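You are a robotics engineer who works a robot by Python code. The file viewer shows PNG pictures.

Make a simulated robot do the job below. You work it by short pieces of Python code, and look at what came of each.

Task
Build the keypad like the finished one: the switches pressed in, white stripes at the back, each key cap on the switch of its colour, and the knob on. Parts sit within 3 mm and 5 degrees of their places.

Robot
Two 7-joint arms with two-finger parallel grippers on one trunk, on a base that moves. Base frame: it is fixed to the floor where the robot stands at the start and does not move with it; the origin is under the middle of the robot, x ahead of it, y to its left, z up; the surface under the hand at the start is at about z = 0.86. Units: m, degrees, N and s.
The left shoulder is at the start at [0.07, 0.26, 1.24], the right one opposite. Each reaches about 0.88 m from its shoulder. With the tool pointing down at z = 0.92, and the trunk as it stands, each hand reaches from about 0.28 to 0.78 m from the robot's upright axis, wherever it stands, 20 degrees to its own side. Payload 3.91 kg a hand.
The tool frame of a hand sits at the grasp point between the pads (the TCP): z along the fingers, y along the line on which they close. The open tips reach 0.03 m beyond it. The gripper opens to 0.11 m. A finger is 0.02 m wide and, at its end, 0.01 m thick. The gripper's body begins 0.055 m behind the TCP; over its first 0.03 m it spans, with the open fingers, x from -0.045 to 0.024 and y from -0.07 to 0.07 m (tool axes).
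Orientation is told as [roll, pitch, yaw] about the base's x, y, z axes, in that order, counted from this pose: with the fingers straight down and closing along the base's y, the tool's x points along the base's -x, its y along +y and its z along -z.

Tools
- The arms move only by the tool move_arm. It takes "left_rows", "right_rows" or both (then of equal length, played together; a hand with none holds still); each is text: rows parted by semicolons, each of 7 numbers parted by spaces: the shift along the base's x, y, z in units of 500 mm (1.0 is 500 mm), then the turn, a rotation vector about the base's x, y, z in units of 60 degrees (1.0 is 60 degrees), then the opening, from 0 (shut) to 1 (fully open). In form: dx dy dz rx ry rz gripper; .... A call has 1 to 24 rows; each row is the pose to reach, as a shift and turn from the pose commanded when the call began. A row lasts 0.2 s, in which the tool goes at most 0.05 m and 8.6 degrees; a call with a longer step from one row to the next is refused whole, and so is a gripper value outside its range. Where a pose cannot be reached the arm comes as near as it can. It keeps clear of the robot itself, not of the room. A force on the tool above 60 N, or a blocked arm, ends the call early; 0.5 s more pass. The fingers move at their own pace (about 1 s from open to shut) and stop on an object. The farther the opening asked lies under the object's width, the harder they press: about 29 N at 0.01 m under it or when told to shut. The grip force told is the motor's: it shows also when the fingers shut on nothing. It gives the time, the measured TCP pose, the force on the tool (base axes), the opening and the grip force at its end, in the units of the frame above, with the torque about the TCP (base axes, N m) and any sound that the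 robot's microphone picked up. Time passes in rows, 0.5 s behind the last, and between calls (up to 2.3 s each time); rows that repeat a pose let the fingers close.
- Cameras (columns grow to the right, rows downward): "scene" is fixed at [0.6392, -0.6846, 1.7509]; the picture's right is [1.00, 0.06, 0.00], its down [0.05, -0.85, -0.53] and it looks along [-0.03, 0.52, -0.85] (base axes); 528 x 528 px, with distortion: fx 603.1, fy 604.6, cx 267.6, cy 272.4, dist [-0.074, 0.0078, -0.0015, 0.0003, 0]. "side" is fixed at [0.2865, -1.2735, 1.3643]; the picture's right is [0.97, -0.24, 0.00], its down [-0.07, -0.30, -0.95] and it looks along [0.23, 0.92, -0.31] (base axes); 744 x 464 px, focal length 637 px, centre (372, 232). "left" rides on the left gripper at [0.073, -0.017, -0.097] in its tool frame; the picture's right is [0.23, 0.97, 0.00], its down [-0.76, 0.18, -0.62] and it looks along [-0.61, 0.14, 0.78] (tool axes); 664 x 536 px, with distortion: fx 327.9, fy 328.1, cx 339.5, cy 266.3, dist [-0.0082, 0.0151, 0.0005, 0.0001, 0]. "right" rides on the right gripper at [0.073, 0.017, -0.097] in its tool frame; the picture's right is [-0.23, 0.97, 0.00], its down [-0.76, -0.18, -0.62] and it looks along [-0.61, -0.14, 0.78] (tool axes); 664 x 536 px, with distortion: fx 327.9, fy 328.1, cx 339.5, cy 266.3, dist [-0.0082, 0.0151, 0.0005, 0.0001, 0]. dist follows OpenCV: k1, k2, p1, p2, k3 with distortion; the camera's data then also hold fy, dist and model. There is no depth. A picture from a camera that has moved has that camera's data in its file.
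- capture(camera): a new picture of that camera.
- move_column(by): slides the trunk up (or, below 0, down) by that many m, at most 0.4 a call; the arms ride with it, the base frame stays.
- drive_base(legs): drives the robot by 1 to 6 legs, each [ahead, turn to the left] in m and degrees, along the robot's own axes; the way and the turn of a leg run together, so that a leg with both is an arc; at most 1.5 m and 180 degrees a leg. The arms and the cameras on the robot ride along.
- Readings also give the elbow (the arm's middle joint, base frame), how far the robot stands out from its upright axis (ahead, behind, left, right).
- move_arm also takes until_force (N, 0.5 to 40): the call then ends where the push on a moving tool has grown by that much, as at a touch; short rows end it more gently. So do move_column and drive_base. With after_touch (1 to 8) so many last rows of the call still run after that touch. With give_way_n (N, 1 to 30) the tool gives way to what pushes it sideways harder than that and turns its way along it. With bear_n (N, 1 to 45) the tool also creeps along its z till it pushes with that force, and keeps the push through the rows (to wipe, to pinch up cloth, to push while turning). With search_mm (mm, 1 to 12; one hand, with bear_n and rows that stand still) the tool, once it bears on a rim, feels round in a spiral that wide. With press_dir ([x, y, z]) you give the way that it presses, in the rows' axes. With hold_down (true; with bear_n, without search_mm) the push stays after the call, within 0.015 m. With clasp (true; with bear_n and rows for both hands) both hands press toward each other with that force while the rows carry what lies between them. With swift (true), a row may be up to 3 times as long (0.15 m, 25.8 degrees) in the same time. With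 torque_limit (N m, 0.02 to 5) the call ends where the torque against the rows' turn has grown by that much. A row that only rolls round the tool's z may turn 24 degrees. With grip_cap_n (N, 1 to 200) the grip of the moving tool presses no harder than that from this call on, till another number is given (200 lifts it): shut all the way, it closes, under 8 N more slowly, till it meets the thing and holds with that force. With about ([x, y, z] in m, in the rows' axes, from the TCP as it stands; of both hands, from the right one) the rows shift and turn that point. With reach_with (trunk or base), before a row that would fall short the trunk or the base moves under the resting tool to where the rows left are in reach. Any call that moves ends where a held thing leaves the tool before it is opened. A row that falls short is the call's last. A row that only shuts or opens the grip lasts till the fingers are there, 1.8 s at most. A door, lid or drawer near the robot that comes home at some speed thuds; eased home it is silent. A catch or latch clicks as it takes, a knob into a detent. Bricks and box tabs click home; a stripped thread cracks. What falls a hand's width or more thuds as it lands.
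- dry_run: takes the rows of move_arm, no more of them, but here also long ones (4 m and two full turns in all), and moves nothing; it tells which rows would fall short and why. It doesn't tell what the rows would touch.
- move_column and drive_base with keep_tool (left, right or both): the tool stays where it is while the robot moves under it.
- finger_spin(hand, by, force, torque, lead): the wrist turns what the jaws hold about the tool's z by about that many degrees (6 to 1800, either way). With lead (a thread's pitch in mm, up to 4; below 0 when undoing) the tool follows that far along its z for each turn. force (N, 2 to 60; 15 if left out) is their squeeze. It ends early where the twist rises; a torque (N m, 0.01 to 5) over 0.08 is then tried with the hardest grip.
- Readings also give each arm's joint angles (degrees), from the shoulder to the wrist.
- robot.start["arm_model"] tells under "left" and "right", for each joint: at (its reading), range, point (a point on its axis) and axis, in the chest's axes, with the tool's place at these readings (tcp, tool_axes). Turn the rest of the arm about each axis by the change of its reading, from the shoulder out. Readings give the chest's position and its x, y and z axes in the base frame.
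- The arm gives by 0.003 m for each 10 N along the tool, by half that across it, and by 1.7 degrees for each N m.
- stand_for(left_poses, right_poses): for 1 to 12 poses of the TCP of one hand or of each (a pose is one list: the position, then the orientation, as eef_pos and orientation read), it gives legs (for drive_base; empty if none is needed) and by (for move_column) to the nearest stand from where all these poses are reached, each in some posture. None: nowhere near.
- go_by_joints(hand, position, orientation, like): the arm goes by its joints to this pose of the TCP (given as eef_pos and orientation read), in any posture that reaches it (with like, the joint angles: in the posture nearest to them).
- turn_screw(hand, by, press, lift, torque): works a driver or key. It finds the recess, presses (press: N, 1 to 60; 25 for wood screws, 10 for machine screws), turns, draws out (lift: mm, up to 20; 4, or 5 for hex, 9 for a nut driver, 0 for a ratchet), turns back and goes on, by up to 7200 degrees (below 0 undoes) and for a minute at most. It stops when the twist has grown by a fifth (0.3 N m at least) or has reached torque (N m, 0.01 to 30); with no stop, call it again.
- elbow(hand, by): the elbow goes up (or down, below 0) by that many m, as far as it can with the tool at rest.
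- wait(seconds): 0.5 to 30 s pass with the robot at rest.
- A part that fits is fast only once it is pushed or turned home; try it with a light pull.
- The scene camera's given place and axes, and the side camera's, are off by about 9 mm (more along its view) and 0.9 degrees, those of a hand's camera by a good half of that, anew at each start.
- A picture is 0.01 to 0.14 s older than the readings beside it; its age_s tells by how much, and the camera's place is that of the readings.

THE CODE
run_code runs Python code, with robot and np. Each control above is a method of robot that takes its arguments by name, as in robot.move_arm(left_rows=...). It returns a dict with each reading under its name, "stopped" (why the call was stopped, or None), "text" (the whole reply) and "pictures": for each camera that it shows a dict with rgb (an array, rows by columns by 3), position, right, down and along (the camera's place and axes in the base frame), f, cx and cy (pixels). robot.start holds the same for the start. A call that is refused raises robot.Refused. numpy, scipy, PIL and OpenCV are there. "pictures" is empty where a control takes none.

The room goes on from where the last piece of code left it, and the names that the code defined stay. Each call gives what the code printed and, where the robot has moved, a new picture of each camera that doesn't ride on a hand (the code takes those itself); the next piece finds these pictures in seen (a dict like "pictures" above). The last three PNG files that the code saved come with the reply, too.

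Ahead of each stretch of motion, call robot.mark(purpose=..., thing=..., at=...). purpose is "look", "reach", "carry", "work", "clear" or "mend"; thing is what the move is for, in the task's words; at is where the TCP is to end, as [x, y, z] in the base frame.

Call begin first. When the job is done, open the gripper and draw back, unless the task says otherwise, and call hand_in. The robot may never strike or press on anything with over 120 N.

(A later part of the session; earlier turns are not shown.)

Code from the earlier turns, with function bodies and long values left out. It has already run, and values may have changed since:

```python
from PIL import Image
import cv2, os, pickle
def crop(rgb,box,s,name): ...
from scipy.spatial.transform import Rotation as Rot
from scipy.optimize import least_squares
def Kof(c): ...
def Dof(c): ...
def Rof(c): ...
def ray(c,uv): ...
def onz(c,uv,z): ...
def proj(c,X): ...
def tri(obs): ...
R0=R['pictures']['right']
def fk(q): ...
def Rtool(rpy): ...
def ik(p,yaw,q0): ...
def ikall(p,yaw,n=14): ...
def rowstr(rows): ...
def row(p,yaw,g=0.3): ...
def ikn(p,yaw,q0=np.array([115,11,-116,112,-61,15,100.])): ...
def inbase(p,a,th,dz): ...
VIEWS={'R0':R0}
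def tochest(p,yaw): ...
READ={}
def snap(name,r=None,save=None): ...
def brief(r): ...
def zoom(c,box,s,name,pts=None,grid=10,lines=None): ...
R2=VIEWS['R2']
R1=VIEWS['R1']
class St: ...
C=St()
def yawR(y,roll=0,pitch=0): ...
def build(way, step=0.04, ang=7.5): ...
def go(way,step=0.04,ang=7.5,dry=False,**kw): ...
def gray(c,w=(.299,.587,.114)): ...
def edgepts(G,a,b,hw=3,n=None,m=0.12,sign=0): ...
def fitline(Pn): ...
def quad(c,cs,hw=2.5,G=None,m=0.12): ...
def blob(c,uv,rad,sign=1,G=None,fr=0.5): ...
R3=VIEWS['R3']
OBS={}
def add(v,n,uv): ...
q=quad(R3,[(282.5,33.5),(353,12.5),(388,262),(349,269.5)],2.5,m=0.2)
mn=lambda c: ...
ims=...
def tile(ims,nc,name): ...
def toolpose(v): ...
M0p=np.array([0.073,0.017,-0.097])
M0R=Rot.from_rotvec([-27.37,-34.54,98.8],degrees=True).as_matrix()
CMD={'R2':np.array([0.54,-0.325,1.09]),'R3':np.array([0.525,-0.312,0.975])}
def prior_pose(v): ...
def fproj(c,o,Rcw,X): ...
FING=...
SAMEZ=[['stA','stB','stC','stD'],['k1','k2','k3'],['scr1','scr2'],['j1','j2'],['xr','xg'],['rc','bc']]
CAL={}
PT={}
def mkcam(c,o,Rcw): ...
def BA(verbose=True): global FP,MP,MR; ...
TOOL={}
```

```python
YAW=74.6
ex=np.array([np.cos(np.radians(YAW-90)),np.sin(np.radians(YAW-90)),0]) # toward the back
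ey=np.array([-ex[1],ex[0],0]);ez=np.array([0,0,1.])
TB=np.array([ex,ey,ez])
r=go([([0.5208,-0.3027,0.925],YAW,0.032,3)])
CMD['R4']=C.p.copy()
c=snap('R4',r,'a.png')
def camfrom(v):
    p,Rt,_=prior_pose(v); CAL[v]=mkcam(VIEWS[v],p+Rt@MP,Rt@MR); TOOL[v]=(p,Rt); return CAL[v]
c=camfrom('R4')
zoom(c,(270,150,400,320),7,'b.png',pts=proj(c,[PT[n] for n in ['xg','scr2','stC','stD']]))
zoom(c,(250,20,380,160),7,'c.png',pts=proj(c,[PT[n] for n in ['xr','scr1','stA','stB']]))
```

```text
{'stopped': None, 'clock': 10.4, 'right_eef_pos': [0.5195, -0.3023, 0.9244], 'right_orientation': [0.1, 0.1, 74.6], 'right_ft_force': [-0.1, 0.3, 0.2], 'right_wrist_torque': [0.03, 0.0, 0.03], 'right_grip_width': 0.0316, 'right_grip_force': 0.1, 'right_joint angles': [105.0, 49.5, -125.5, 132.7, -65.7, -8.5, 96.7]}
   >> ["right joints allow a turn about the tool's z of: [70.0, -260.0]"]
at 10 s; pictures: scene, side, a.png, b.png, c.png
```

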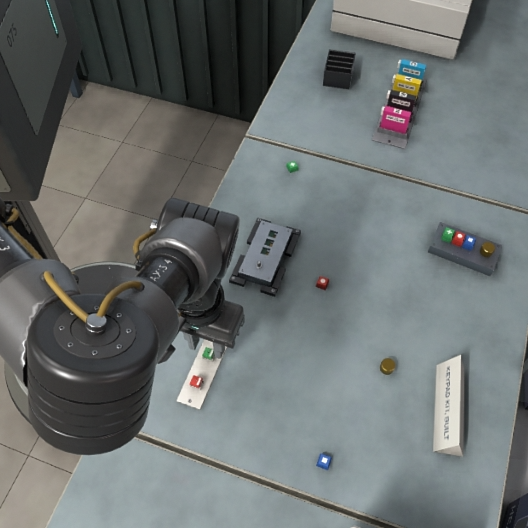

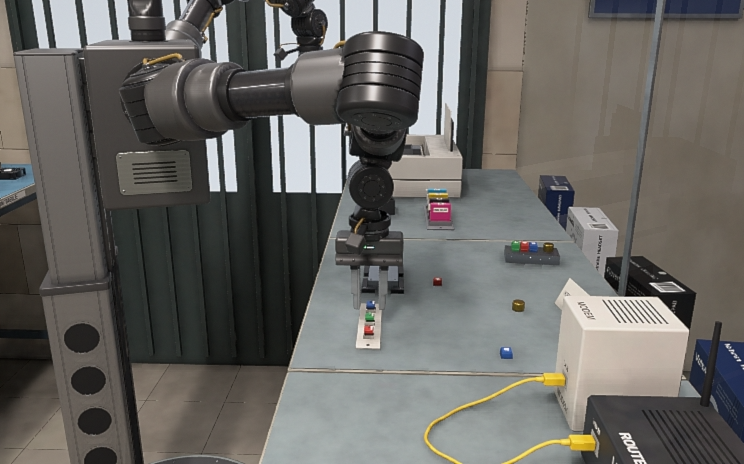

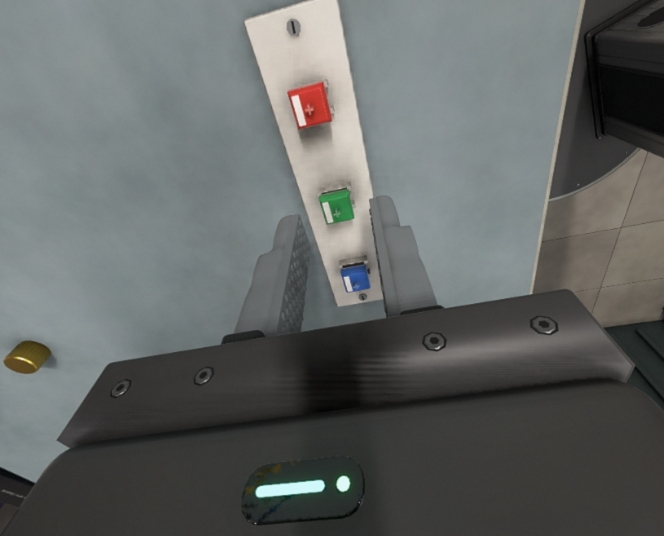

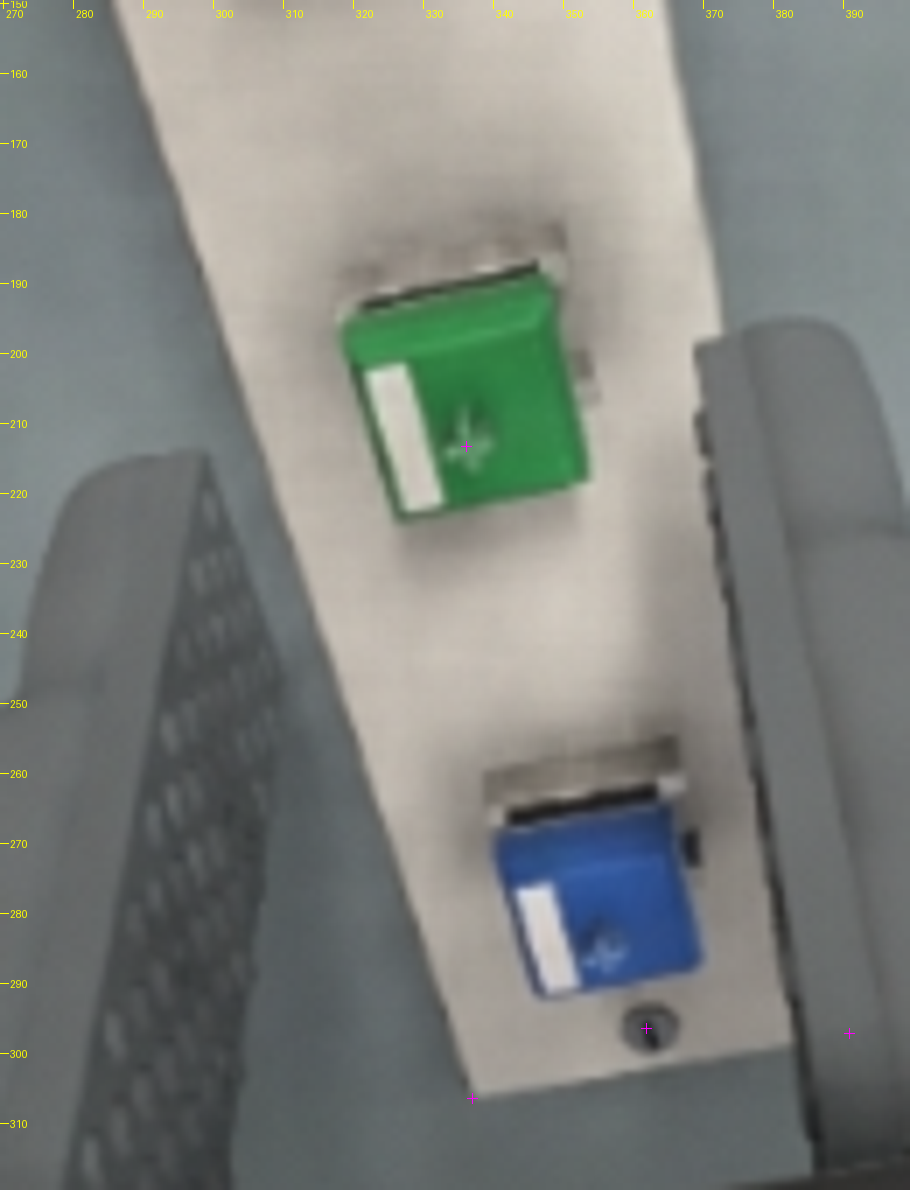

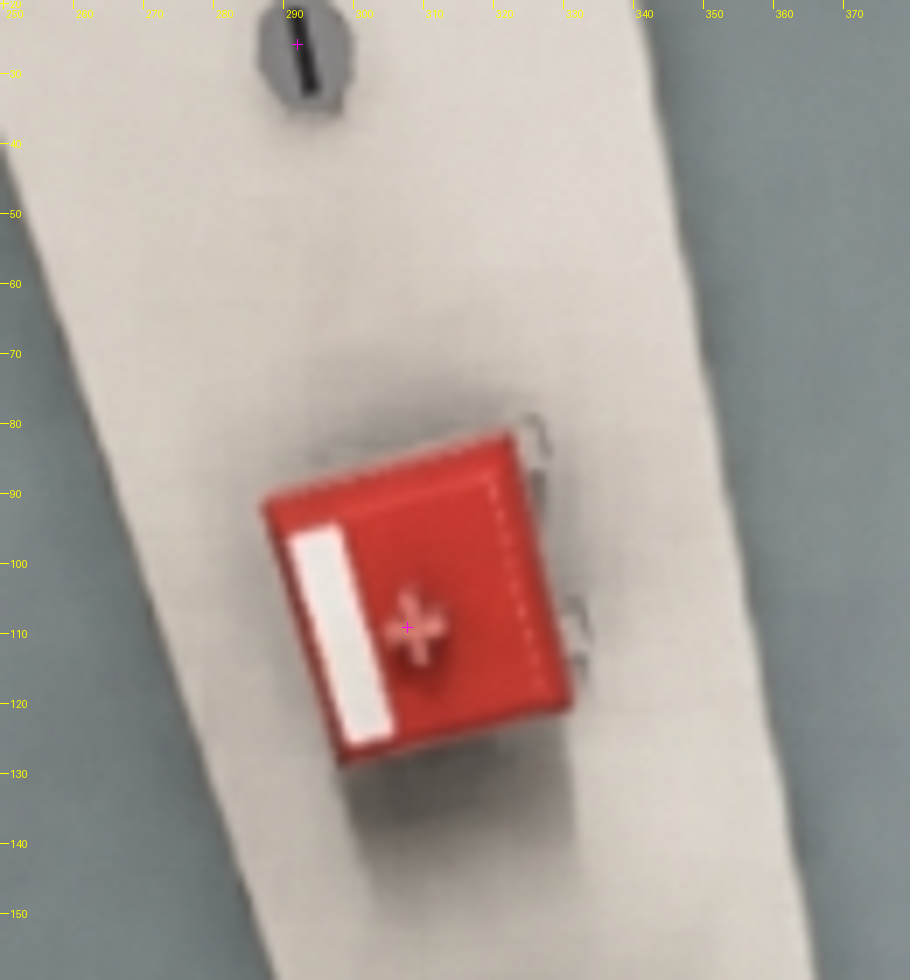

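```python
R4=VIEWS['R4']
add('R4','scr1',blob(R4,(293.3,27),10,-1));add('R4','scr2',blob(R4,(362.2,296.3),5,-1))
add('R4','xr',blob(R4,(309,109.5),6,1,mn(R4)));add('R4','xg',(336.3,213.3))
a=fitline(edgepts(gray(R4),(262,70),(290,165)));b=fitline(edgepts(gray(R4),(246,20),(325,-1),m=0.2))
x=np.cross(a,b);print(x[:2]/x[2])
a2=fitline(edgepts(gray(R4),(322,255),(337,306)));b2=fitline(edgepts(gray(R4),(337,306.5),(381,299)));x=np.cross(a2,b2);add('R4','stD',x[:2]/x[2]);print(OBS['stD'])
for n,lst in dict(sr=dict(R4=[(290.3,96),(298,94),(306,124.5),(298.8,126.3)],R3=[(317.3,90),(323.2,88.7),(328.7,112.4),(323,113.8)],R2=[(345.2,68),(349.2,67),(352.6,83.8),(348.8,84.6)]),
     sg=dict(R4=[(321.6,202.4),(327.6,201.2),(333,221.8),(327.3,222.8)],R3=[(339,175.3),(343.6,174.2),(348,191.8),(343.4,192.7)],R2=[(357.3,129),(361,128.4),(363.6,142),(360,142.8)]),
     sb=dict(R4=[(343,276.3),(348.4,275.4),(352.3,290.7),(347.3,291.5)],R3=[(355.2,238.8),(359.5,238.2),(362.4,252),(358.5,252.7)],R2=[(367.3,179),(370.6,178.5),(373,189.6),(369.8,190.3)])).items():
    for v,cs in lst.items():
        cs=np.array(cs);G=mn(VIEWS[v]);mask=np.zeros(G.shape,np.uint8);cv2.fillConvexPoly(mask,np.round(cs).astype(np.int32),1);mask=cv2.dilate(mask,np.ones((3,3),np.uint8))>0
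        vv=G[mask];l,h=np.percentile(vv,[5,90]);w=np.clip((vv-l)/(h-l)-.25,0,.5);yy,xx=np.nonzero(mask);u=np.array([w@xx,w@yy])/w.sum();add(v,n,u);print(n,v,u.round(2),(u-cs.mean(0)).round(1))
SAMEZ.append(['sr','sg','sb'])
BA()
```

```text
[243.3982  20.2038]
{'R2': array([361.9507, 208.6796]), 'R3': array([349.1458, 269.6574]), 'R0': array([514.6239, 142.6941]), 'S0': array([239.2529, 315.5361]), 'R1': array([502.3,  19.3]), 'R4': array([337.4459, 306.4498])}
sr R4 [298.3  109.99] [ 0.  -0.2]
sr R3 [323.05 101.18] [ 0. -0.]
sr R2 [349.36  76.13] [0.4 0.3]
sg R4 [327.35 212.2 ] [-0.   0.2]
sg R3 [343.47 183.53] [-0.  0.]
sg R2 [360.86 136.03] [0.4 0.5]
sb R4 [347.72 284.6 ] [-0.   1.1]
sb R3 [358.72 246.27] [-0.2  0.8]
sb R2 [370.5  185.14] [0.3 0.8]
mount [ 5.83  1.35 -9.42 -0.42  0.47 -0.16] sd [0.51 0.4  1.16 0.09 0.1  0.13] finger [ 9.74  0.91 30.35 -0.  ] cost 17.0
fingres [[0.1, -0.1], [-0.1, 0.0], [0.1, 0.0], [0.1, -0.6], [-0.0, -0.1], [0.1, 0.7], [-0.3, 0.2]]
R0 [-0.04 -0.09 -0.03 -0.02  0.01  0.01] rms 0.1
R1 [ 0.06  0.18 -0.03  0.03 -0.01 -0.01] rms 0.11
R2 [-0.06  0.22  0.17  0.03  0.01 -0.01] rms 0.13
R3 [-0.01 -0.11 -0.28 -0.   -0.   -0.  ] rms 0.11
R4 [ 0.05 -0.16  0.14 -0.03  0.01 -0.  ] rms 0.12
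S0 [ 0.86 -2.34 -3.43  0.18 -0.19  0.53] rms 0.18
stA [ 0.517  -0.3899  0.8622] [0.38 0.4  1.54] {'R2': 0.1, 'R3': 0.1, 'R0': 0.2, 'S0': 0.1}
stB [ 0.4793 -0.3793  0.8622] [0.36 0.4  1.54] {'R2': 0.1, 'R3': 0.1, 'R0': 0.0, 'S0': 0.1}
stC [ 0.5245 -0.2158  0.8622] [0.47 0.75 1.55] {'R2': 0.0, 'R0': 0.1, 'S0': 0.2}
stD [ 0.5621 -0.2261  0.8622] [0.46 0.75 1.53] {'R2': 0.2, 'R3': 0.1, 'R0': 0.2, 'S0': 0.2, 'R1': 0.2, 'R4': 0.1}
scr1 [ 0.5002 -0.3779  0.8628] [0.35 0.39 1.57] {'R0': 0.2, 'R2': 0.3, 'R3': 0.3, 'S0': 0.2, 'R4': 0.3}
scr2 [ 0.5417 -0.227   0.8628] [0.44 0.78 1.56] {'R0': 0.0, 'R2': 0.1, 'R3': 0.2, 'S0': 0.0, 'R4': 0.1}
k1 [ 0.5597 -0.1487  0.88  ] [0.64 1.14 1.83] {'R0': 0.2, 'R2': 0.1, 'S0': 0.6}
k2 [ 0.6052 -0.161   0.8801] [0.67 1.1  1.83] {'R0': 0.1, 'R2': 0.1, 'R1': 0.2, 'S0': 0.4}
k3 [ 0.6328 -0.0606  0.8801] [0.88 1.5  1.84] {'R0': 0.1, 'R1': 0.1, 'S0': 0.3}
j1 [ 0.5441 -0.1574  0.8684] [0.6  1.14 1.91] {'R0': 0.2, 'R2': 0.1, 'S0': 0.1}
j2 [ 0.6139 -0.1771  0.8685] [0.68 1.09 1.91] {'R0': 0.1, 'R2': 0.1, 'R1': 0.1, 'S0': 0.3}
rc [ 0.6971 -0.1526  0.8702] [0.93 1.28 1.9 ] {'R0': 0.1, 'R1': 0.1, 'R2': 0.1, 'S0': 0.1}
bc [ 0.7078 -0.4549  0.8702] [0.95 0.68 1.89] {'R0': 0.1, 'R1': 0.2, 'R2': 0.1, 'S0': 0.1}
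xr [ 0.5076 -0.351   0.8825] [0.37 0.45 1.9 ] {'R2': 0.4, 'R3': 0.3, 'R4': 0.2}
xg [ 0.5209 -0.3024  0.8826] [0.42 0.73 1.89] {'R2': 0.3, 'R3': 0.1, 'R4': 0.2}
sr [ 0.5121 -0.3524  0.8801] [0.35 0.43 1.66] {'R4': 0.1, 'R3': 0.0, 'R2': 0.2}
sg [ 0.5255 -0.304   0.8801] [0.39 0.61 1.65] {'R4': 0.1, 'R3': 0.1, 'R2': 0.2}
sb [ 0.5391 -0.2551  0.8801] [0.46 0.84 1.65] {'R4': 0.1, 'R3': 0.1, 'R2': 0.2}
at 10 s; pictures: none, as the robot has not moved
```

```python
c=CAL['R4']
def loc(X,O): return (TB@(np.array(X)-O)*1000).round(2)
for nm,O,pts in [('green',PT['xg'],[(318.2,195.3),(347.8,189.0),(326.2,224.3),(353.8,218.3),(319.8,201.8),(346,196.3)]),('red',PT['xr'],[(286.8,91),(322.7,81.2),(297.8,129.2),(331.4,120.6),(289,95),(319.7,86.8)]),('blue',PT['sb']-ex*.0048,[(340,268.3),(365,263.6),(346,292.3),(370.2,287.8),(342,275),(365,270.3)])]:
    O=np.r_[O[:2],0]
    for z in (0.880,0.876,0.873,0.871):
        print(nm,z,[loc(onz(c,u,z),O)[:2].tolist() for u in pts])
O=np.r_[PT['sb'][:2],0]-ex*.0048
for u in [(338.3,259.8),(366.3,254.5),(339,264.5),(367,260),(341.5,265),(363.5,261.5)]:
    print(u,[loc(onz(c,u,z),O)[:2].tolist() for z in (0.8622,0.866,0.868,0.870)])
print(loc(PT['sg'],PT['xg']),loc(PT['sr'],PT['xr']),loc(TOOL['R4'][0],PT['xg']))
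```

```text
green 0.88 [[6.91, -10.58], [-8.22, -10.5], [7.18, 6.53], [-7.83, 6.33], [7.06, -6.94], [-6.52, -6.87]]
green 0.876 [[7.59, -8.77], [-7.94, -8.68], [7.87, 8.79], [-7.53, 8.59], [7.75, -5.03], [-6.19, -4.96]]
green 0.873 [[8.1, -7.41], [-7.73, -7.32], [8.39, 10.49], [-7.31, 10.29], [8.27, -3.6], [-5.95, -3.53]]
green 0.871 [[8.45, -6.5], [-7.59, -6.42], [8.74, 11.62], [-7.17, 11.41], [8.61, -2.65], [-5.78, -2.57]]
red 0.88 [[7.17, -8.21], [-8.19, -8.3], [7.29, 7.25], [-8.01, 7.15], [6.75, -6.59], [-6.47, -6.62]]
red 0.876 [[7.86, -7.67], [-7.9, -7.76], [7.98, 8.2], [-7.72, 8.1], [7.43, -6.01], [-6.14, -6.04]]
red 0.873 [[8.37, -7.27], [-7.69, -7.36], [8.5, 8.91], [-7.51, 8.81], [7.94, -5.57], [-5.89, -5.61]]
red 0.871 [[8.72, -7.0], [-7.55, -7.09], [8.85, 9.39], [-7.36, 9.28], [8.28, -5.28], [-5.73, -5.31]]
blue 0.88 [[6.58, -13.23], [-8.34, -13.27], [7.21, 6.16], [-8.11, 5.95], [6.56, -8.0], [-7.45, -8.36]]
blue 0.876 [[7.25, -10.15], [-8.06, -10.19], [7.9, 9.75], [-7.82, 9.53], [7.23, -4.78], [-7.15, -5.16]]
blue 0.873 [[7.76, -7.85], [-7.85, -7.89], [8.42, 12.44], [-7.6, 12.22], [7.74, -2.37], [-6.92, -2.76]]
blue 0.871 [[8.1, -6.31], [-7.71, -6.35], [8.77, 14.23], [-7.46, 14.01], [8.08, -0.77], [-6.76, -1.16]]
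(338.3, 259.8) [[9.09, -6.57], [8.46, -9.34], [8.13, -10.79], [7.8, -12.24]]
(366.3, 254.5) [[-9.19, -6.57], [-9.41, -9.33], [-9.53, -10.79], [-9.65, -12.24]]
(339, 264.5) [[9.52, -2.76], [8.88, -5.61], [8.54, -7.11], [8.2, -8.61]]
(367, 260) [[-8.86, -2.17], [-9.09, -5.03], [-9.21, -6.54], [-9.33, -8.04]]
(341.5, 265) [[8.03, -1.98], [7.42, -4.85], [7.1, -6.36], [6.78, -7.87]]
(363.5, 261.5) [[-6.45, -1.5], [-6.73, -4.37], [-6.88, -5.89], [-7.03, -7.4]]
[ 4.81 -0.31 -2.48] [ 4.72 -0.19 -2.43] [-0.74 -0.48 42.16]
at 10 s; pictures: none, as the robot has not moved
```

```python
G0=np.array([0.5212,-0.3024,0.9048])
robot.mark(purpose='reach',thing='green switch',at=G0.tolist())
r=go([(G0,YAW,0.024,2),(G0,None,0.0,1)])
CMD['R5']=C.p.copy()
c=snap('R5',r,'a.png');c=camfrom('R5')
zoom(c,(280,170,390,280),9,'b.png',pts=proj(c,[PT[n] for n in ['xg','sg']]))
```

```text
{'stopped': None, 'clock': 11.6, 'right_eef_pos': [0.5217, -0.3038, 0.9039], 'right_orientation': [0.1, 0.1, 74.6], 'right_ft_force': [-0.6, 0.2, 1.1], 'right_wrist_torque': [-0.05, 0.03, -0.03], 'right_grip_width': 0.0143, 'right_grip_force': 28.9, 'right_joint angles': [101.6, 49.1, -125.8, 130.7, -64.4, -11.1, 95.0]}
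   >> ["right joints allow a turn about the tool's z of: [70.0, -260.0]"]
at 12 s; pictures: scene, side, a.png, b.png
```

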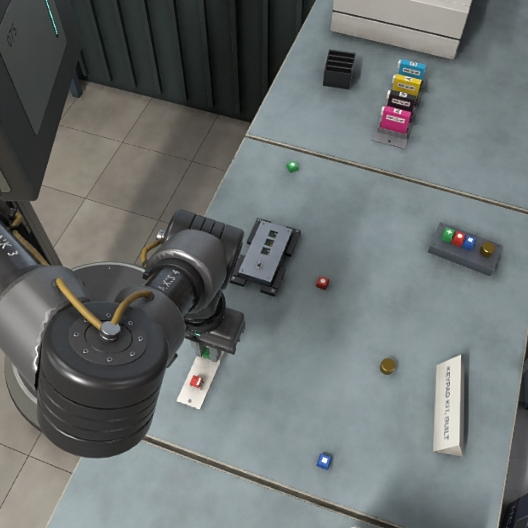

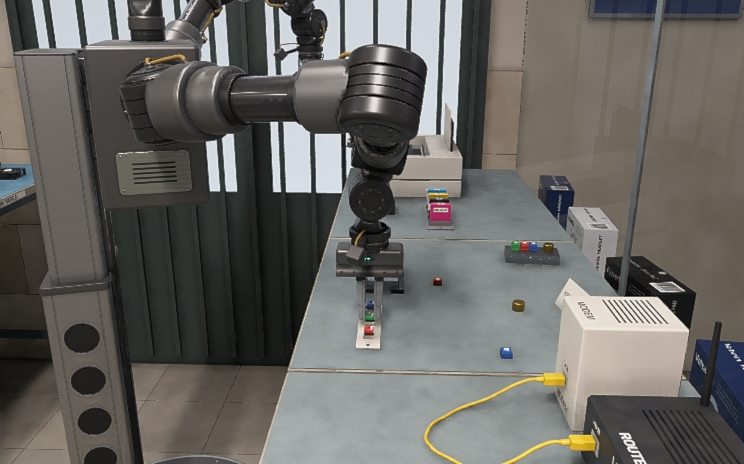

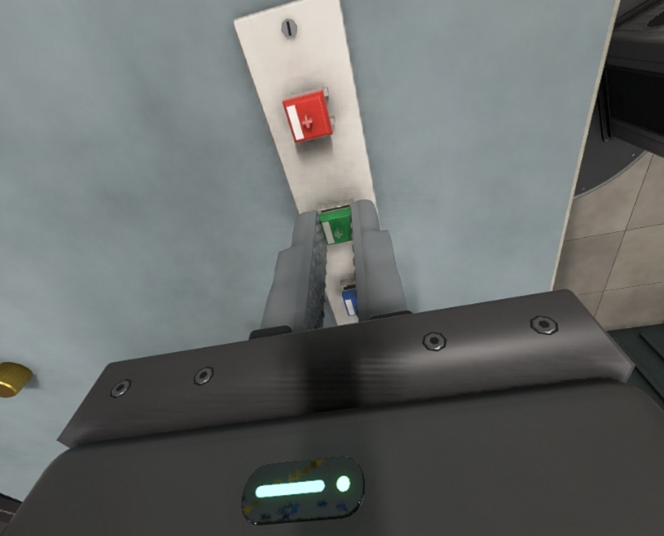

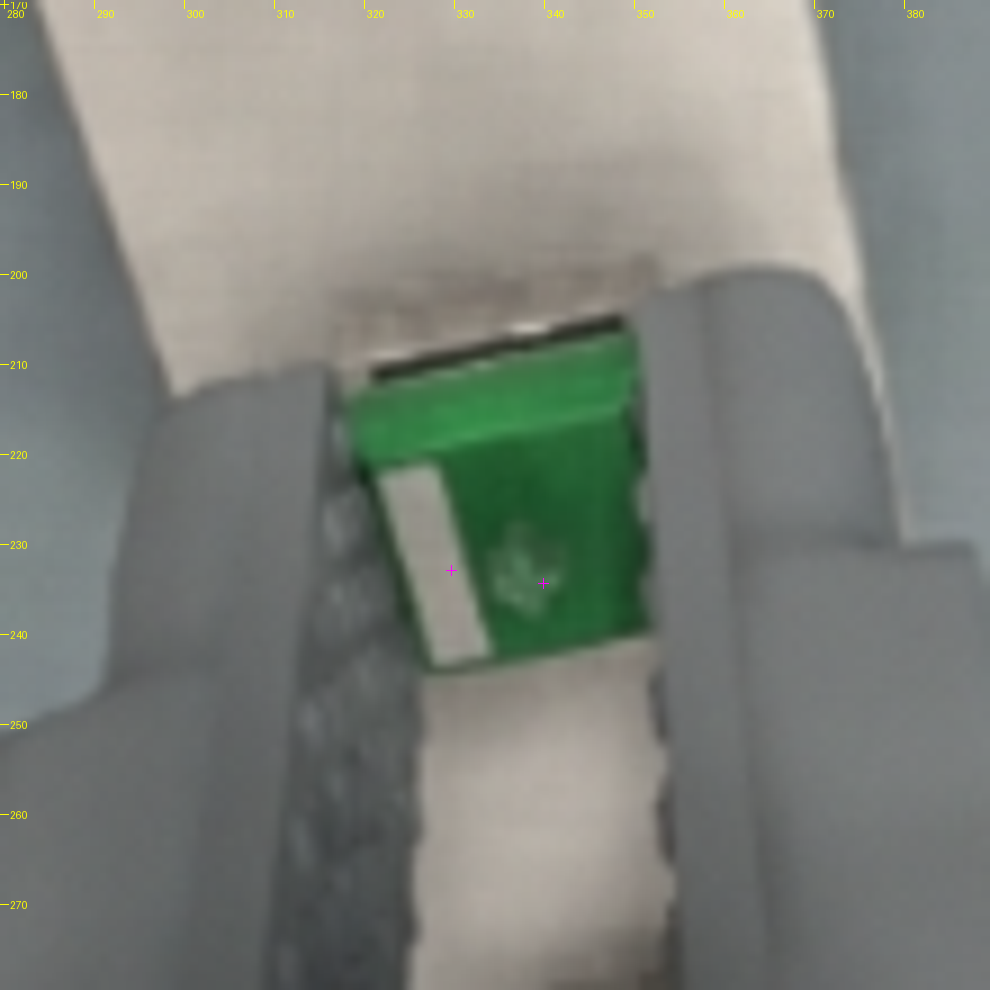

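```python
add('R5','scr1',blob(c,(289.5,28.5),11,-1));add('R5','xr',blob(c,(307,123),6.5,1,mn(c)))
K0=(PT['k1']+PT['k2'])/2
for v,us in dict(S0=[(264.8,250.4),(268.7,242),(272.5,233.3)],R0=[(617.3,151),(632.3,151.4),(647.5,151.7)]).items():
    print(v,[loc(onz(CAL[v],u,0.88),K0).tolist() for u in us])
print(loc(tri([(CAL['R2'],(377.3,285)),(CAL['R0'],(596.8,153)),(CAL['R1'],(602,29.3))])[0],K0))
H3=K0+ey*0.0825
robot.mark(purpose='carry',thing='green switch',at=(H3+[0,0,0.0314]).tolist())
W=H3-ey*0.04;W[2]=0.958
r=go([(G0+[0,0,0.006],None,None),(G0+[0,0,0.02],None,None),(G0+ey*0.012+[0,0,0.04],None,None),(G0+(W-G0)*[.25,.25,1],None,None),(W,None,None)])
CMD['R6']=C.p.copy()
c=snap('R6',r,'a.png');c=camfrom('R6')
zoom(c,(260,110,420,320),6,'b.png',pts=proj(c,[PT[n] for n in ['k1','k2','k3']]+[H3]))
```

```text
S0 [[-0.89, 51.12, -0.05], [-0.45, 70.02, -0.05], [-0.37, 89.81, -0.05]]
R0 [[-0.15, 49.92, -0.05], [-0.21, 68.94, -0.05], [-0.37, 88.04, -0.05]]
[-0.3  16.66 11.99]
{'stopped': None, 'clock': 14.1, 'right_eef_pos': [0.5935, -0.1158, 0.9577], 'right_orientation': [0.1, 0.0, 74.6], 'right_ft_force': [0.5, -1.1, 0.3], 'right_wrist_torque': [0.03, 0.02, -0.03], 'right_grip_width': 0.0143, 'right_grip_force': 29.2, 'right_joint angles': [104.0, 18.8, -114.9, 113.7, -66.3, 4.4, 111.3]}
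   >> ["right joints allow a turn about the tool's z of: [60.0, -290.0]"]
at 14 s; pictures: scene, side, a.png, b.png
```

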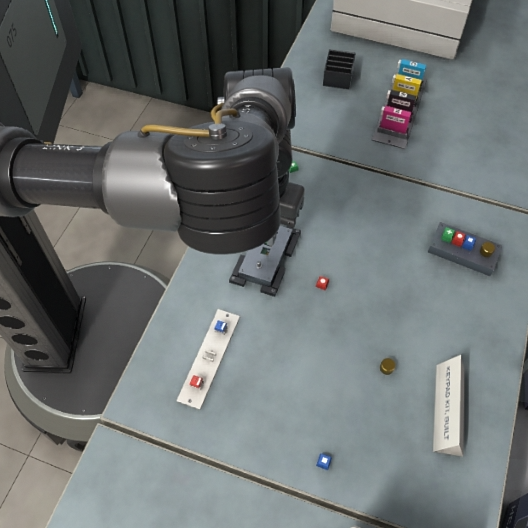

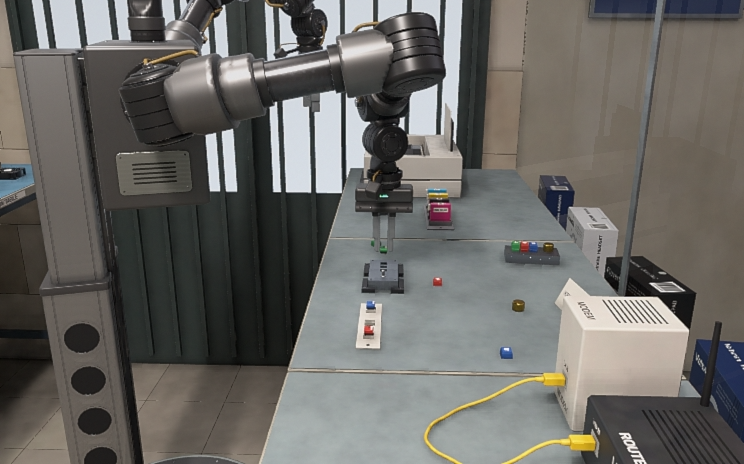

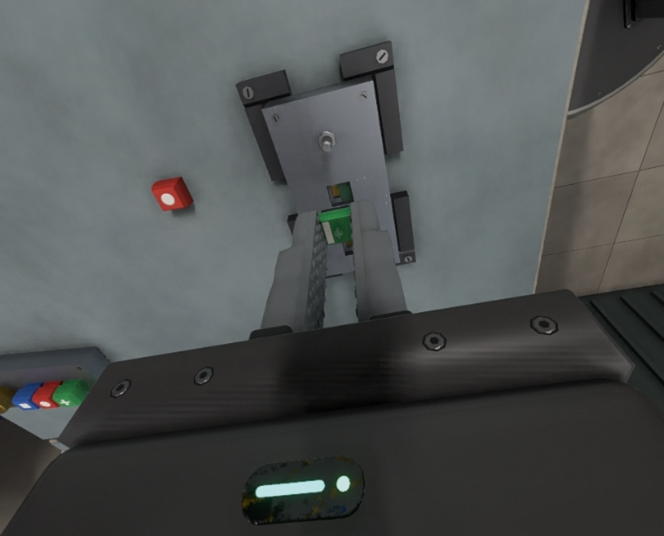

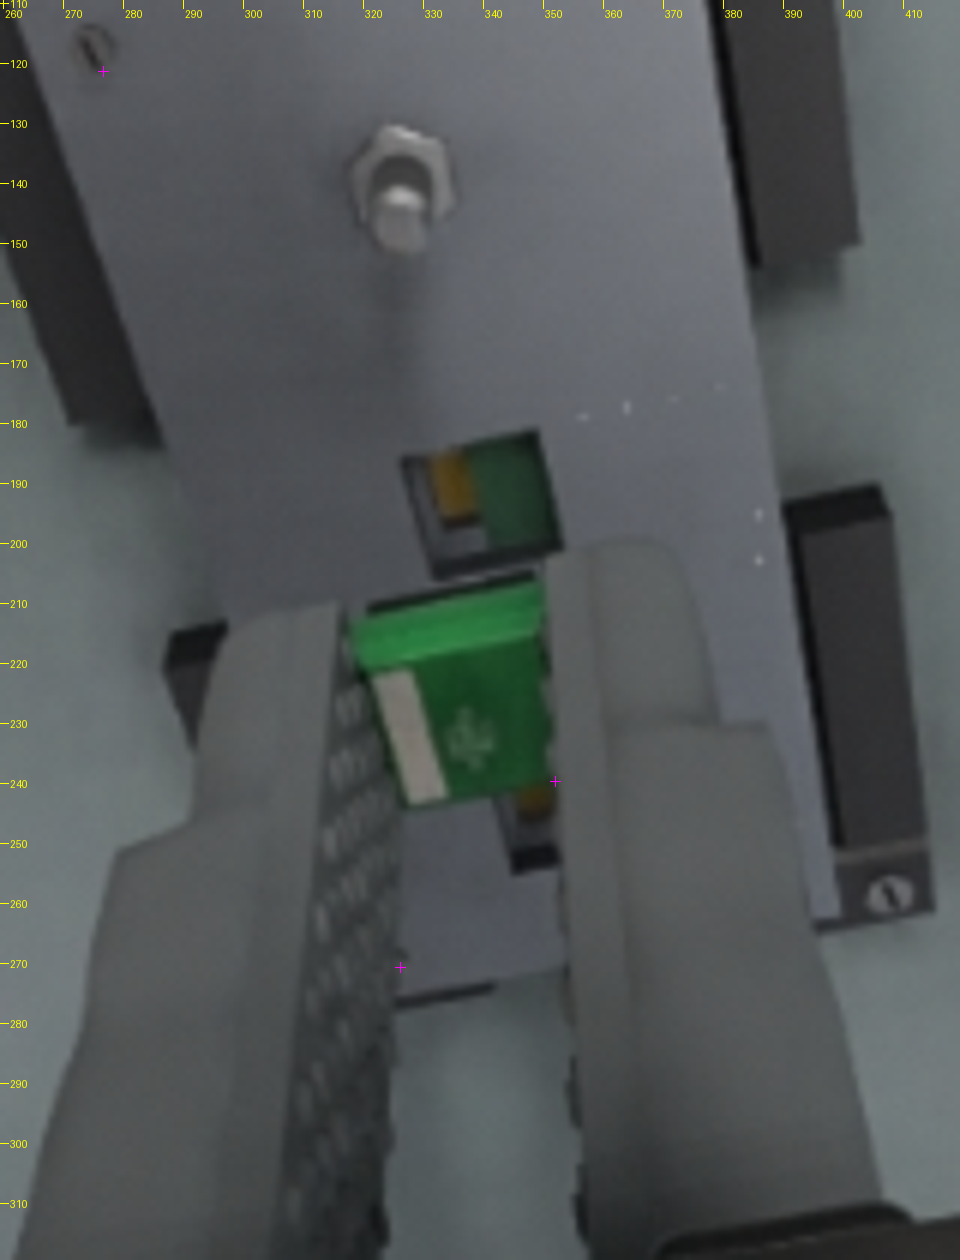

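```python
R6=VIEWS['R6']
add('R6','k2',blob(R6,(275,117.5),5,-1,fr=0.3));add('R6','k1',blob(R6,(363.5,95.5),5,-1,fr=0.3))
add('R6','j1',blob(R6,(382,57),8,1,fr=0.4));add('R6','j2',blob(R6,(248,93),7.5,1,fr=0.4));add('R6','rc',blob(R6,(167.5,199),9,1,mn(R6)))
for n in ['k1','k2','j1','j2','rc']: print(n,OBS[n]['R6'])
hq={}
for v,cs in dict(R6=[(326,185.5),(349,180.7),(353.6,201),(331.7,206)],R2=[(374.2,294.5),(385,292.4),(386.6,299.8),(376,301.6)]).items():
    hq[v]=quad(VIEWS[v],cs,1.2); print(v,hq[v].round(2).tolist())
ims=[zoom(R6,(235,35,405,125),6,None,pts=[OBS[n]['R6'] for n in ['k1','k2','j1','j2']]),zoom(R6,(0,340,130,440),7,None)]
tile(ims,1,'a.png')
tile([zoom(R6,(315,170,365,220),12,None,pts=hq['R6']),zoom(R2,(360,280,400,320),15,None,pts=hq['R2']),zoom(R1,(610,10,660,60),12,None),zoom(R0,(604,130,659,175),11,None)],2,'b.png')
```

```text
k1 [363.3763  94.7891]
k2 [275.2006 117.4292]
j1 [381.8607  55.9367]
j2 [247.5252  92.1619]
rc [167.3457 198.7788]
R6 [[325.61, 186.2], [349.15, 180.73], [353.89, 201.56], [331.65, 206.96]]
R2 [[374.46, 294.77], [384.88, 292.46], [386.53, 299.86], [376.16, 301.85]]
at 14 s; pictures: a.png, b.png
```

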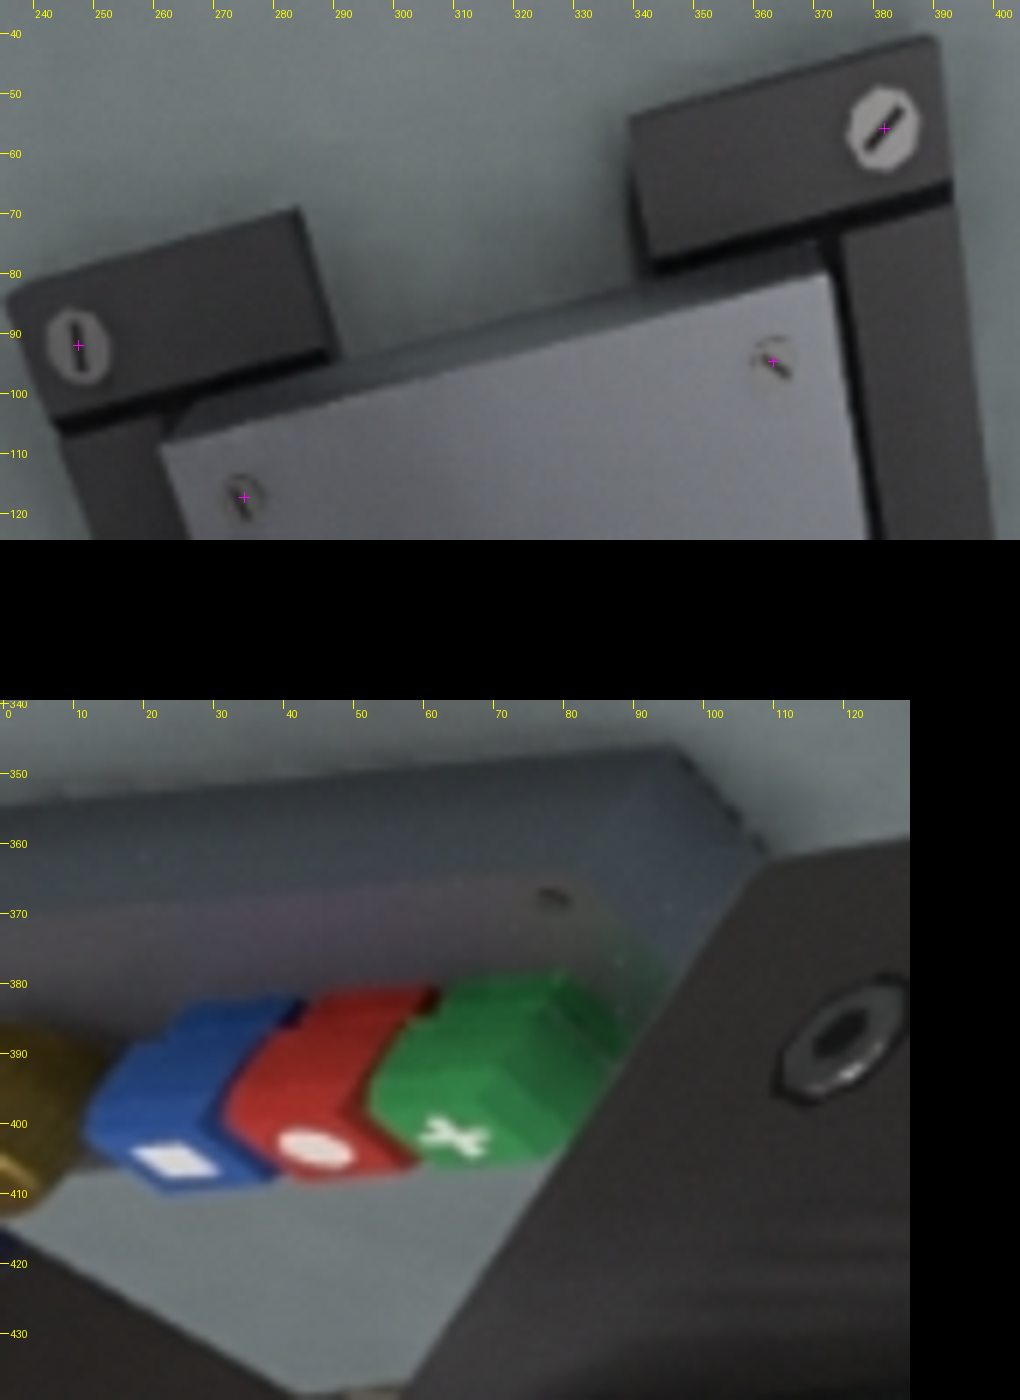

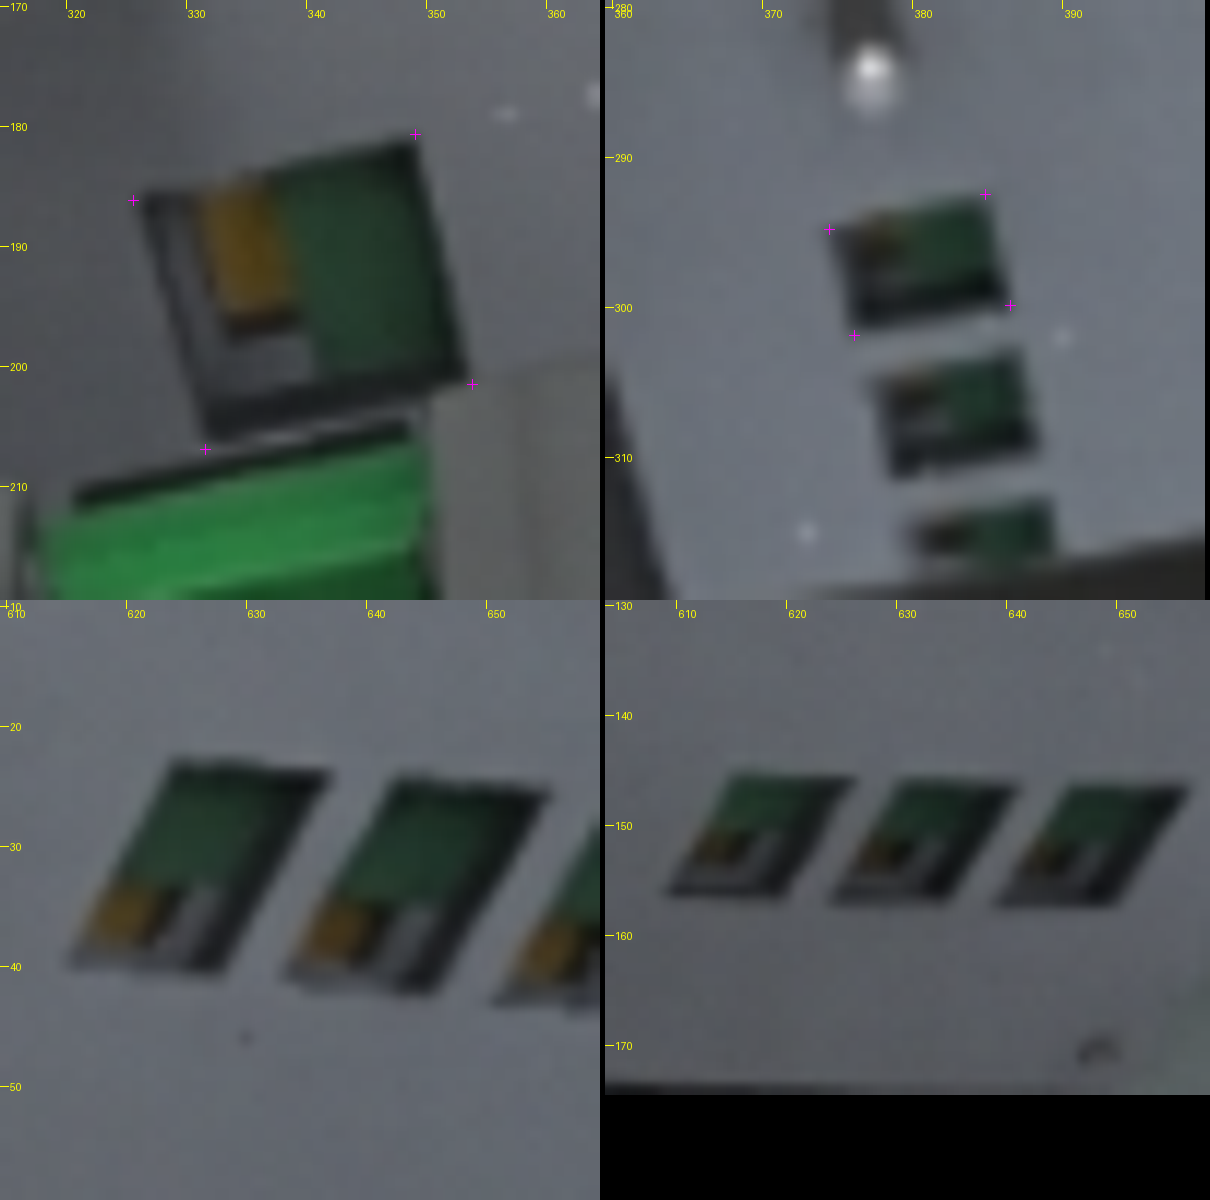

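```python
hq['R6']=np.array([(325.8,185.9),(349.15,180.73),(353.8,201.3),(331.5,206.6)])
hq['R1']=quad(R1,[(615,40.2),(623.6,22.7),(637.3,23.7),(628,41)],1.2)
hq['R0']=quad(R0,[(608.8,156.3),(615.2,145.1),(626.5,145.5),(619.9,156.6)],1.2)
for v in hq:
    for k in range(4): add(v,'h1%d'%k,hq[v][k])
h2={'R1':quad(R1,[(632.7,41.7),(642.2,24.2),(655.7,25.2),(645.8,42.6)],1.2),'R0':quad(R0,[(623.7,157),(630.5,145.7),(641.3,146),(634.8,157.2)],1.2),'R2':quad(R2,[(377,304.7),(387.2,302.7),(388.8,309.7),(378.7,311.6)],1.2)}
for v in h2:
    for k in range(4): add(v,'h2%d'%k,h2[v][k])
h3=quad(R0,[(638.6,157.4),(645.8,146.3),(656.8,146.4),(650,157.6)],1.2)
add('R6','pA',(261.3,108.6));add('R6','pB',(372.6,79.8));add('R2','pA',(349.6,269.2));add('R2','pB',(396.7,260.1));add('R1','pA',(558.4,60.8));add('R0','pA',(563.3,171.7));add('R0','pB',(585,125))
SAMEZ.append(['h1%d'%k for k in range(4)]+['h2%d'%k for k in range(4)]+['pA','pB'])
BA()
H1=np.mean([PT['h1%d'%k] for k in range(4)],0);H2=np.mean([PT['h2%d'%k] for k in range(4)],0)
print(H1,H2,loc(H2,H1));print([loc(PT['h1%d'%k],H1).tolist() for k in range(4)],[loc(onz(CAL['R0'],u,H1[2]),H1).tolist() for u in h3])
print([(n,loc(PT[n],H1).tolist()) for n in ['pA','pB','k1','k2','k3','j1','j2']])
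print('R6 h3 corner',loc(onz(CAL['R6'],(344.6,255.2),H1[2]),H1))
```

```text
mount [ 5.62  1.68 -9.43 -0.33  0.52 -0.1 ] sd [0.46 0.3  1.15 0.08 0.09 0.09] finger [ 9.73  0.89 30.31 -0.01] cost 31.8
fingres [[0.1, -0.1], [-0.1, -0.0], [0.1, 0.0], [0.1, -0.6], [-0.1, -0.1], [0.0, 0.7], [-0.4, 0.2]]
R0 [ 0.23  0.05 -0.07 -0.01 -0.03 -0.02] rms 0.18
R1 [ 0.06  0.13 -0.09  0.02 -0.01 -0.01] rms 0.1
R2 [-0.15  0.25 -0.01 -0.01  0.03 -0.01] rms 0.18
R3 [ 0.04 -0.35 -0.25 -0.02 -0.01  0.01] rms 0.13
R4 [ 0.2  -0.5   0.25 -0.03 -0.01  0.01] rms 0.12
R5 [-0.53  0.09  0.01  0.    0.02 -0.03] rms 0.1
R6 [ 0.16  0.32  0.12  0.02 -0.01  0.04] rms 0.09
S0 [ 0.15 -1.33 -7.1   0.19 -0.19  0.53] rms 0.19
stA [ 0.5169 -0.3902  0.8632] [0.36 0.36 1.42] {'R2': 0.1, 'R3': 0.1, 'R0': 0.2, 'S0': 0.1}
stB [ 0.4794 -0.3796  0.8632] [0.34 0.36 1.42] {'R2': 0.1, 'R3': 0.1, 'R0': 0.1, 'S0': 0.1}
stC [ 0.5245 -0.2169  0.8632] [0.39 0.59 1.42] {'R2': 0.0, 'R0': 0.1, 'S0': 0.1}
stD [ 0.5619 -0.2272  0.8632] [0.36 0.57 1.4 ] {'R2': 0.1, 'R3': 0.1, 'R0': 0.2, 'S0': 0.2, 'R1': 0.2, 'R4': 0.0}
scr1 [ 0.5002 -0.3782  0.8637] [0.33 0.35 1.46] {'R0': 0.1, 'R2': 0.4, 'R3': 0.4, 'S0': 0.2, 'R4': 0.3, 'R5': 0.2}
scr2 [ 0.5417 -0.228   0.8637] [0.36 0.63 1.46] {'R0': 0.1, 'R2': 0.1, 'R3': 0.2, 'S0': 0.1, 'R4': 0.2}
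k1 [ 0.5595 -0.1505  0.8815] [0.36 0.58 1.41] {'R0': 0.2, 'R2': 0.1, 'S0': 0.7, 'R6': 0.1}
k2 [ 0.6047 -0.1629  0.8816] [0.4  0.57 1.41] {'R0': 0.2, 'R2': 0.1, 'R1': 0.1, 'S0': 0.4, 'R6': 0.1}
k3 [ 0.6323 -0.063   0.8816] [0.56 0.87 1.42] {'R0': 0.1, 'R1': 0.1, 'S0': 0.3}
j1 [ 0.5439 -0.1596  0.8703] [0.35 0.56 1.4 ] {'R0': 0.4, 'R2': 0.2, 'S0': 0.2, 'R6': 0.1}
j2 [ 0.6133 -0.1789  0.8702] [0.41 0.55 1.4 ] {'R0': 0.1, 'R2': 0.1, 'R1': 0.1, 'S0': 0.2, 'R6': 0.1}
rc [ 0.6961 -0.1548  0.8721] [0.6  0.68 1.45] {'R0': 0.1, 'R1': 0.1, 'R2': 0.1, 'S0': 0.1, 'R6': 0.1}
bc [ 0.7066 -0.4552  0.8721] [0.67 0.52 1.46] {'R0': 0.0, 'R1': 0.3, 'R2': 0.2, 'S0': 0.1}
xr [ 0.5076 -0.3514  0.8831] [0.35 0.4  1.76] {'R2': 0.4, 'R3': 0.4, 'R4': 0.2, 'R5': 0.1}
xg [ 0.521  -0.3029  0.8831] [0.38 0.65 1.76] {'R2': 0.3, 'R3': 0.1, 'R4': 0.2}
sr [ 0.5121 -0.3528  0.8807] [0.34 0.39 1.6 ] {'R4': 0.1, 'R3': 0.0, 'R2': 0.2}
sg [ 0.5255 -0.3045  0.8807] [0.36 0.55 1.6 ] {'R4': 0.1, 'R3': 0.1, 'R2': 0.2}
sb [ 0.5391 -0.2558  0.8808] [0.41 0.77 1.59] {'R4': 0.1, 'R3': 0.1, 'R2': 0.2}
h10 [ 0.6004 -0.1173  0.8817] [0.44 0.69 1.42] {'R6': 0.1, 'R2': 0.4, 'R1': 0.0, 'R0': 0.2}
h11 [ 0.5868 -0.1134  0.8817] [0.42 0.69 1.42] {'R6': 0.1, 'R2': 0.1, 'R1': 0.1, 'R0': 0.2}
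h12 [ 0.5904 -0.1003  0.8817] [0.44 0.73 1.42] {'R6': 0.1, 'R2': 0.0, 'R1': 0.1, 'R0': 0.2}
h13 [ 0.604  -0.1038  0.8817] [0.46 0.73 1.42] {'R6': 0.2, 'R2': 0.1, 'R1': 0.2, 'R0': 0.1}
h20 [ 0.6055 -0.0991  0.8817] [0.52 0.78 1.42] {'R1': 0.1, 'R0': 0.5, 'R2': 0.9}
h21 [ 0.5919 -0.0949  0.8817] [0.49 0.78 1.42] {'R1': 0.1, 'R0': 0.1, 'R2': 0.1}
h22 [ 0.5956 -0.0819  0.8817] [0.5  0.8  1.42] {'R1': 0.1, 'R0': 0.1, 'R2': 0.1}
h23 [ 0.6089 -0.0856  0.8817] [0.52 0.8  1.42] {'R1': 0.1, 'R0': 0.2, 'R2': 0.0}
pA [ 0.6084 -0.1698  0.8817] [0.42 0.56 1.41] {'R6': 0.1, 'R2': 0.3, 'R1': 0.1, 'R0': 0.2}
pB [ 0.5526 -0.1544  0.8816] [0.35 0.58 1.42] {'R6': 0.2, 'R2': 0.3, 'R0': 0.7}
[ 0.5954 -0.1087  0.8817] [ 0.6005 -0.0904  0.8817] [ 0.01 19.02 -0.01]
[[7.09, -6.94, 0.01], [-7.04, -6.86, 0.01], [-7.05, 6.76, -0.01], [7.0, 7.04, -0.01]] [[7.33, 30.93, 0.0], [-6.9, 31.42, 0.0], [-7.04, 45.0, 0.0], [6.61, 44.81, 0.0]]
[('pA', [28.78, -55.49, -0.01]), ('pB', [-29.13, -55.4, -0.1]), ('k1', [-23.54, -49.83, -0.17]), ('k2', [23.33, -49.8, -0.1]), ('k3', [23.37, 53.85, -0.12]), ('j1', [-36.13, -62.72, -11.44]), ('j2', [35.88, -62.93, -11.45])]
R6 h3 corner [ 7.31 45.16  0.  ]
at 14 s; pictures: none, as the robot has not moved
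```

```python
d=(PT['k3']-PT['k2']);print(np.degrees(np.arctan2(d[1],d[0])))
d=(PT['k2']-PT['k1']);print(90+np.degrees(np.arctan2(d[1],d[0])))
d=(PT['pA']-PT['pB']);print(90+np.degrees(np.arctan2(d[1],d[0])))
ZP=H1[2]
HOLE=[H1+ey*0.01905*k for k in range(3)]
def toolcam(c): return mkcam(c,MP,MR)
def stripe(c,cs):
    cs=np.array(cs);G=mn(c);mask=np.zeros(G.shape,np.uint8);cv2.fillConvexPoly(mask,np.round(cs).astype(np.int32),1);mask=cv2.dilate(mask,np.ones((3,3),np.uint8))>0
    vv=G[mask];l,h=np.percentile(vv,[5,90]);w=np.clip((vv-l)/(h-l)-.25,0,.5);yy,xx=np.nonzero(mask);return np.array([w@xx,w@yy])/w.sum()
sq=quad(R6,[(321.4,221.8),(328,220.6),(334,242.6),(327.8,243.6)],1.5,mn(R6));print(sq,sq.mean(0))
ztop=TOOL['R5'][0][2]-PT['sg'][2];print('ztop in tool',ztop)
tc=toolcam(R6)
print('stripe',[ (onz(tc,u,ztop)*1000).round(2).tolist() for u in sq])
print('cross',onz(tc,(338,233.6),ztop-0.0024)*1000)
Gg=R6['rgb'][:,:,1].astype(float)
e=edgepts(Gg,(319,213.3),(349,206.8),1.5,sign=1);E=np.array([onz(tc,u,ztop+0.0066) for u in e])*1000;print('flange front',E.mean(0),np.degrees(np.polyfit(E[:,1],E[:,0],1)[0]))
e=edgepts(Gg,(320.5,210),(348.5,204.2),1.2,sign=-1);E=np.array([onz(tc,u,ztop+0.0116) for u in e])*1000;print('lower front',E.mean(0),np.degrees(np.polyfit(E[:,1],E[:,0],1)[0]))
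print([ (onz(tc,u,ztop+0.0116)*1000).round(2) for u in [(320.5,210.3),(348.7,204.3)]])
# same stripe measured on the red switch lying in its nest
sq=quad(R4,[(290.3,96),(298,94),(306,124.5),(298.8,126.3)],1.5,mn(R4));print([loc(onz(CAL['R4'],u,PT['sr'][2]),PT['xr']).tolist() for u in sq])
rq=quad(R4,[(286.8,91),(322.7,81.2),(331.4,120.6),(297.8,129.2)],1.5,R4['rgb'][:,:,1].astype(float));print([loc(onz(CAL['R4'],u,z),PT['xr']).tolist() for u,z in zip(rq,[.8741,.8741,.8785,.8785])])
```

```text
74.57678036303061
74.6358593779315
74.50724595847532
[[321.4359 222.238 ]
 [328.2163 221.1052]
 [334.1633 242.1701]
 [327.8248 243.5307]] [327.9101 232.261 ]
ztop in tool 0.02368867016229881
stripe [[6.35, -6.13, 23.69], [6.22, -2.98, 23.69], [-5.55, -3.06, 23.69], [-5.62, -6.18, 23.69]]
cross [ 0.1766  0.1698 21.2887]
flange front [ 7.9225  0.013  30.2887] -0.1261426435094748
lower front [ 6.4498 -0.0769 35.2887] -1.2313884481885544
[array([ 6.42, -7.06, 35.29]), array([ 6.45,  6.89, 35.29])]
[[6.26, -6.0, -2.35], [3.1, -6.0, -2.35], [3.09, 6.14, -2.35], [6.23, 6.11, -2.35]]
[[7.37, -7.29, -8.99], [-7.57, -7.2, -8.99], [-8.06, 7.88, -4.59], [6.61, 6.84, -4.59]]
at 14 s; pictures: none, as the robot has not moved
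```

```python
T=HOLE[2]+ey*0.00025;T[2]=0.921
robot.mark(purpose='carry',thing='green switch',at=[T[0],T[1],0.912])
r=go([(T-ey*0.02+[0,0,0.024],None,None),(T-ey*0.004+[0,0,0.009],None,None),(T,None,None)])
CMD['R7']=C.p.copy()
c=snap('R7',r);c=camfrom('R7')
def sqr(O,h,hy=None):
    hy=hy or h; return [O+ex*h*a+ey*hy*b for a,b in [(1,-1),(-1,-1),(-1,1),(1,1),(1,-1)]]
zoom(c,(200,0,420,260),4,'a.png',lines=[proj(c,sqr(h,.00705)) for h in HOLE],pts=proj(c,[PT[n] for n in ['k1','k2','pA','pB','j1','j2']]),grid=20)
zoom(c,(290,150,380,250),10,'b.png')
```

```text
{'stopped': None, 'clock': 15.1, 'right_eef_pos': [0.607, -0.0719, 0.9196], 'right_orientation': [0.1, 0.0, 74.6], 'right_ft_force': [-0.2, 0.1, 0.8], 'right_wrist_torque': [0.03, -0.01, 0.03], 'right_grip_width': 0.0143, 'right_grip_force': 29.5, 'right_joint angles': [99.4, 11.6, -116.5, 104.9, -64.1, 2.9, 110.2]}
   >> ["right joints allow a turn about the tool's z of: [60.0, -290.0]"]
at 15 s; pictures: scene, side, a.png, b.png
```

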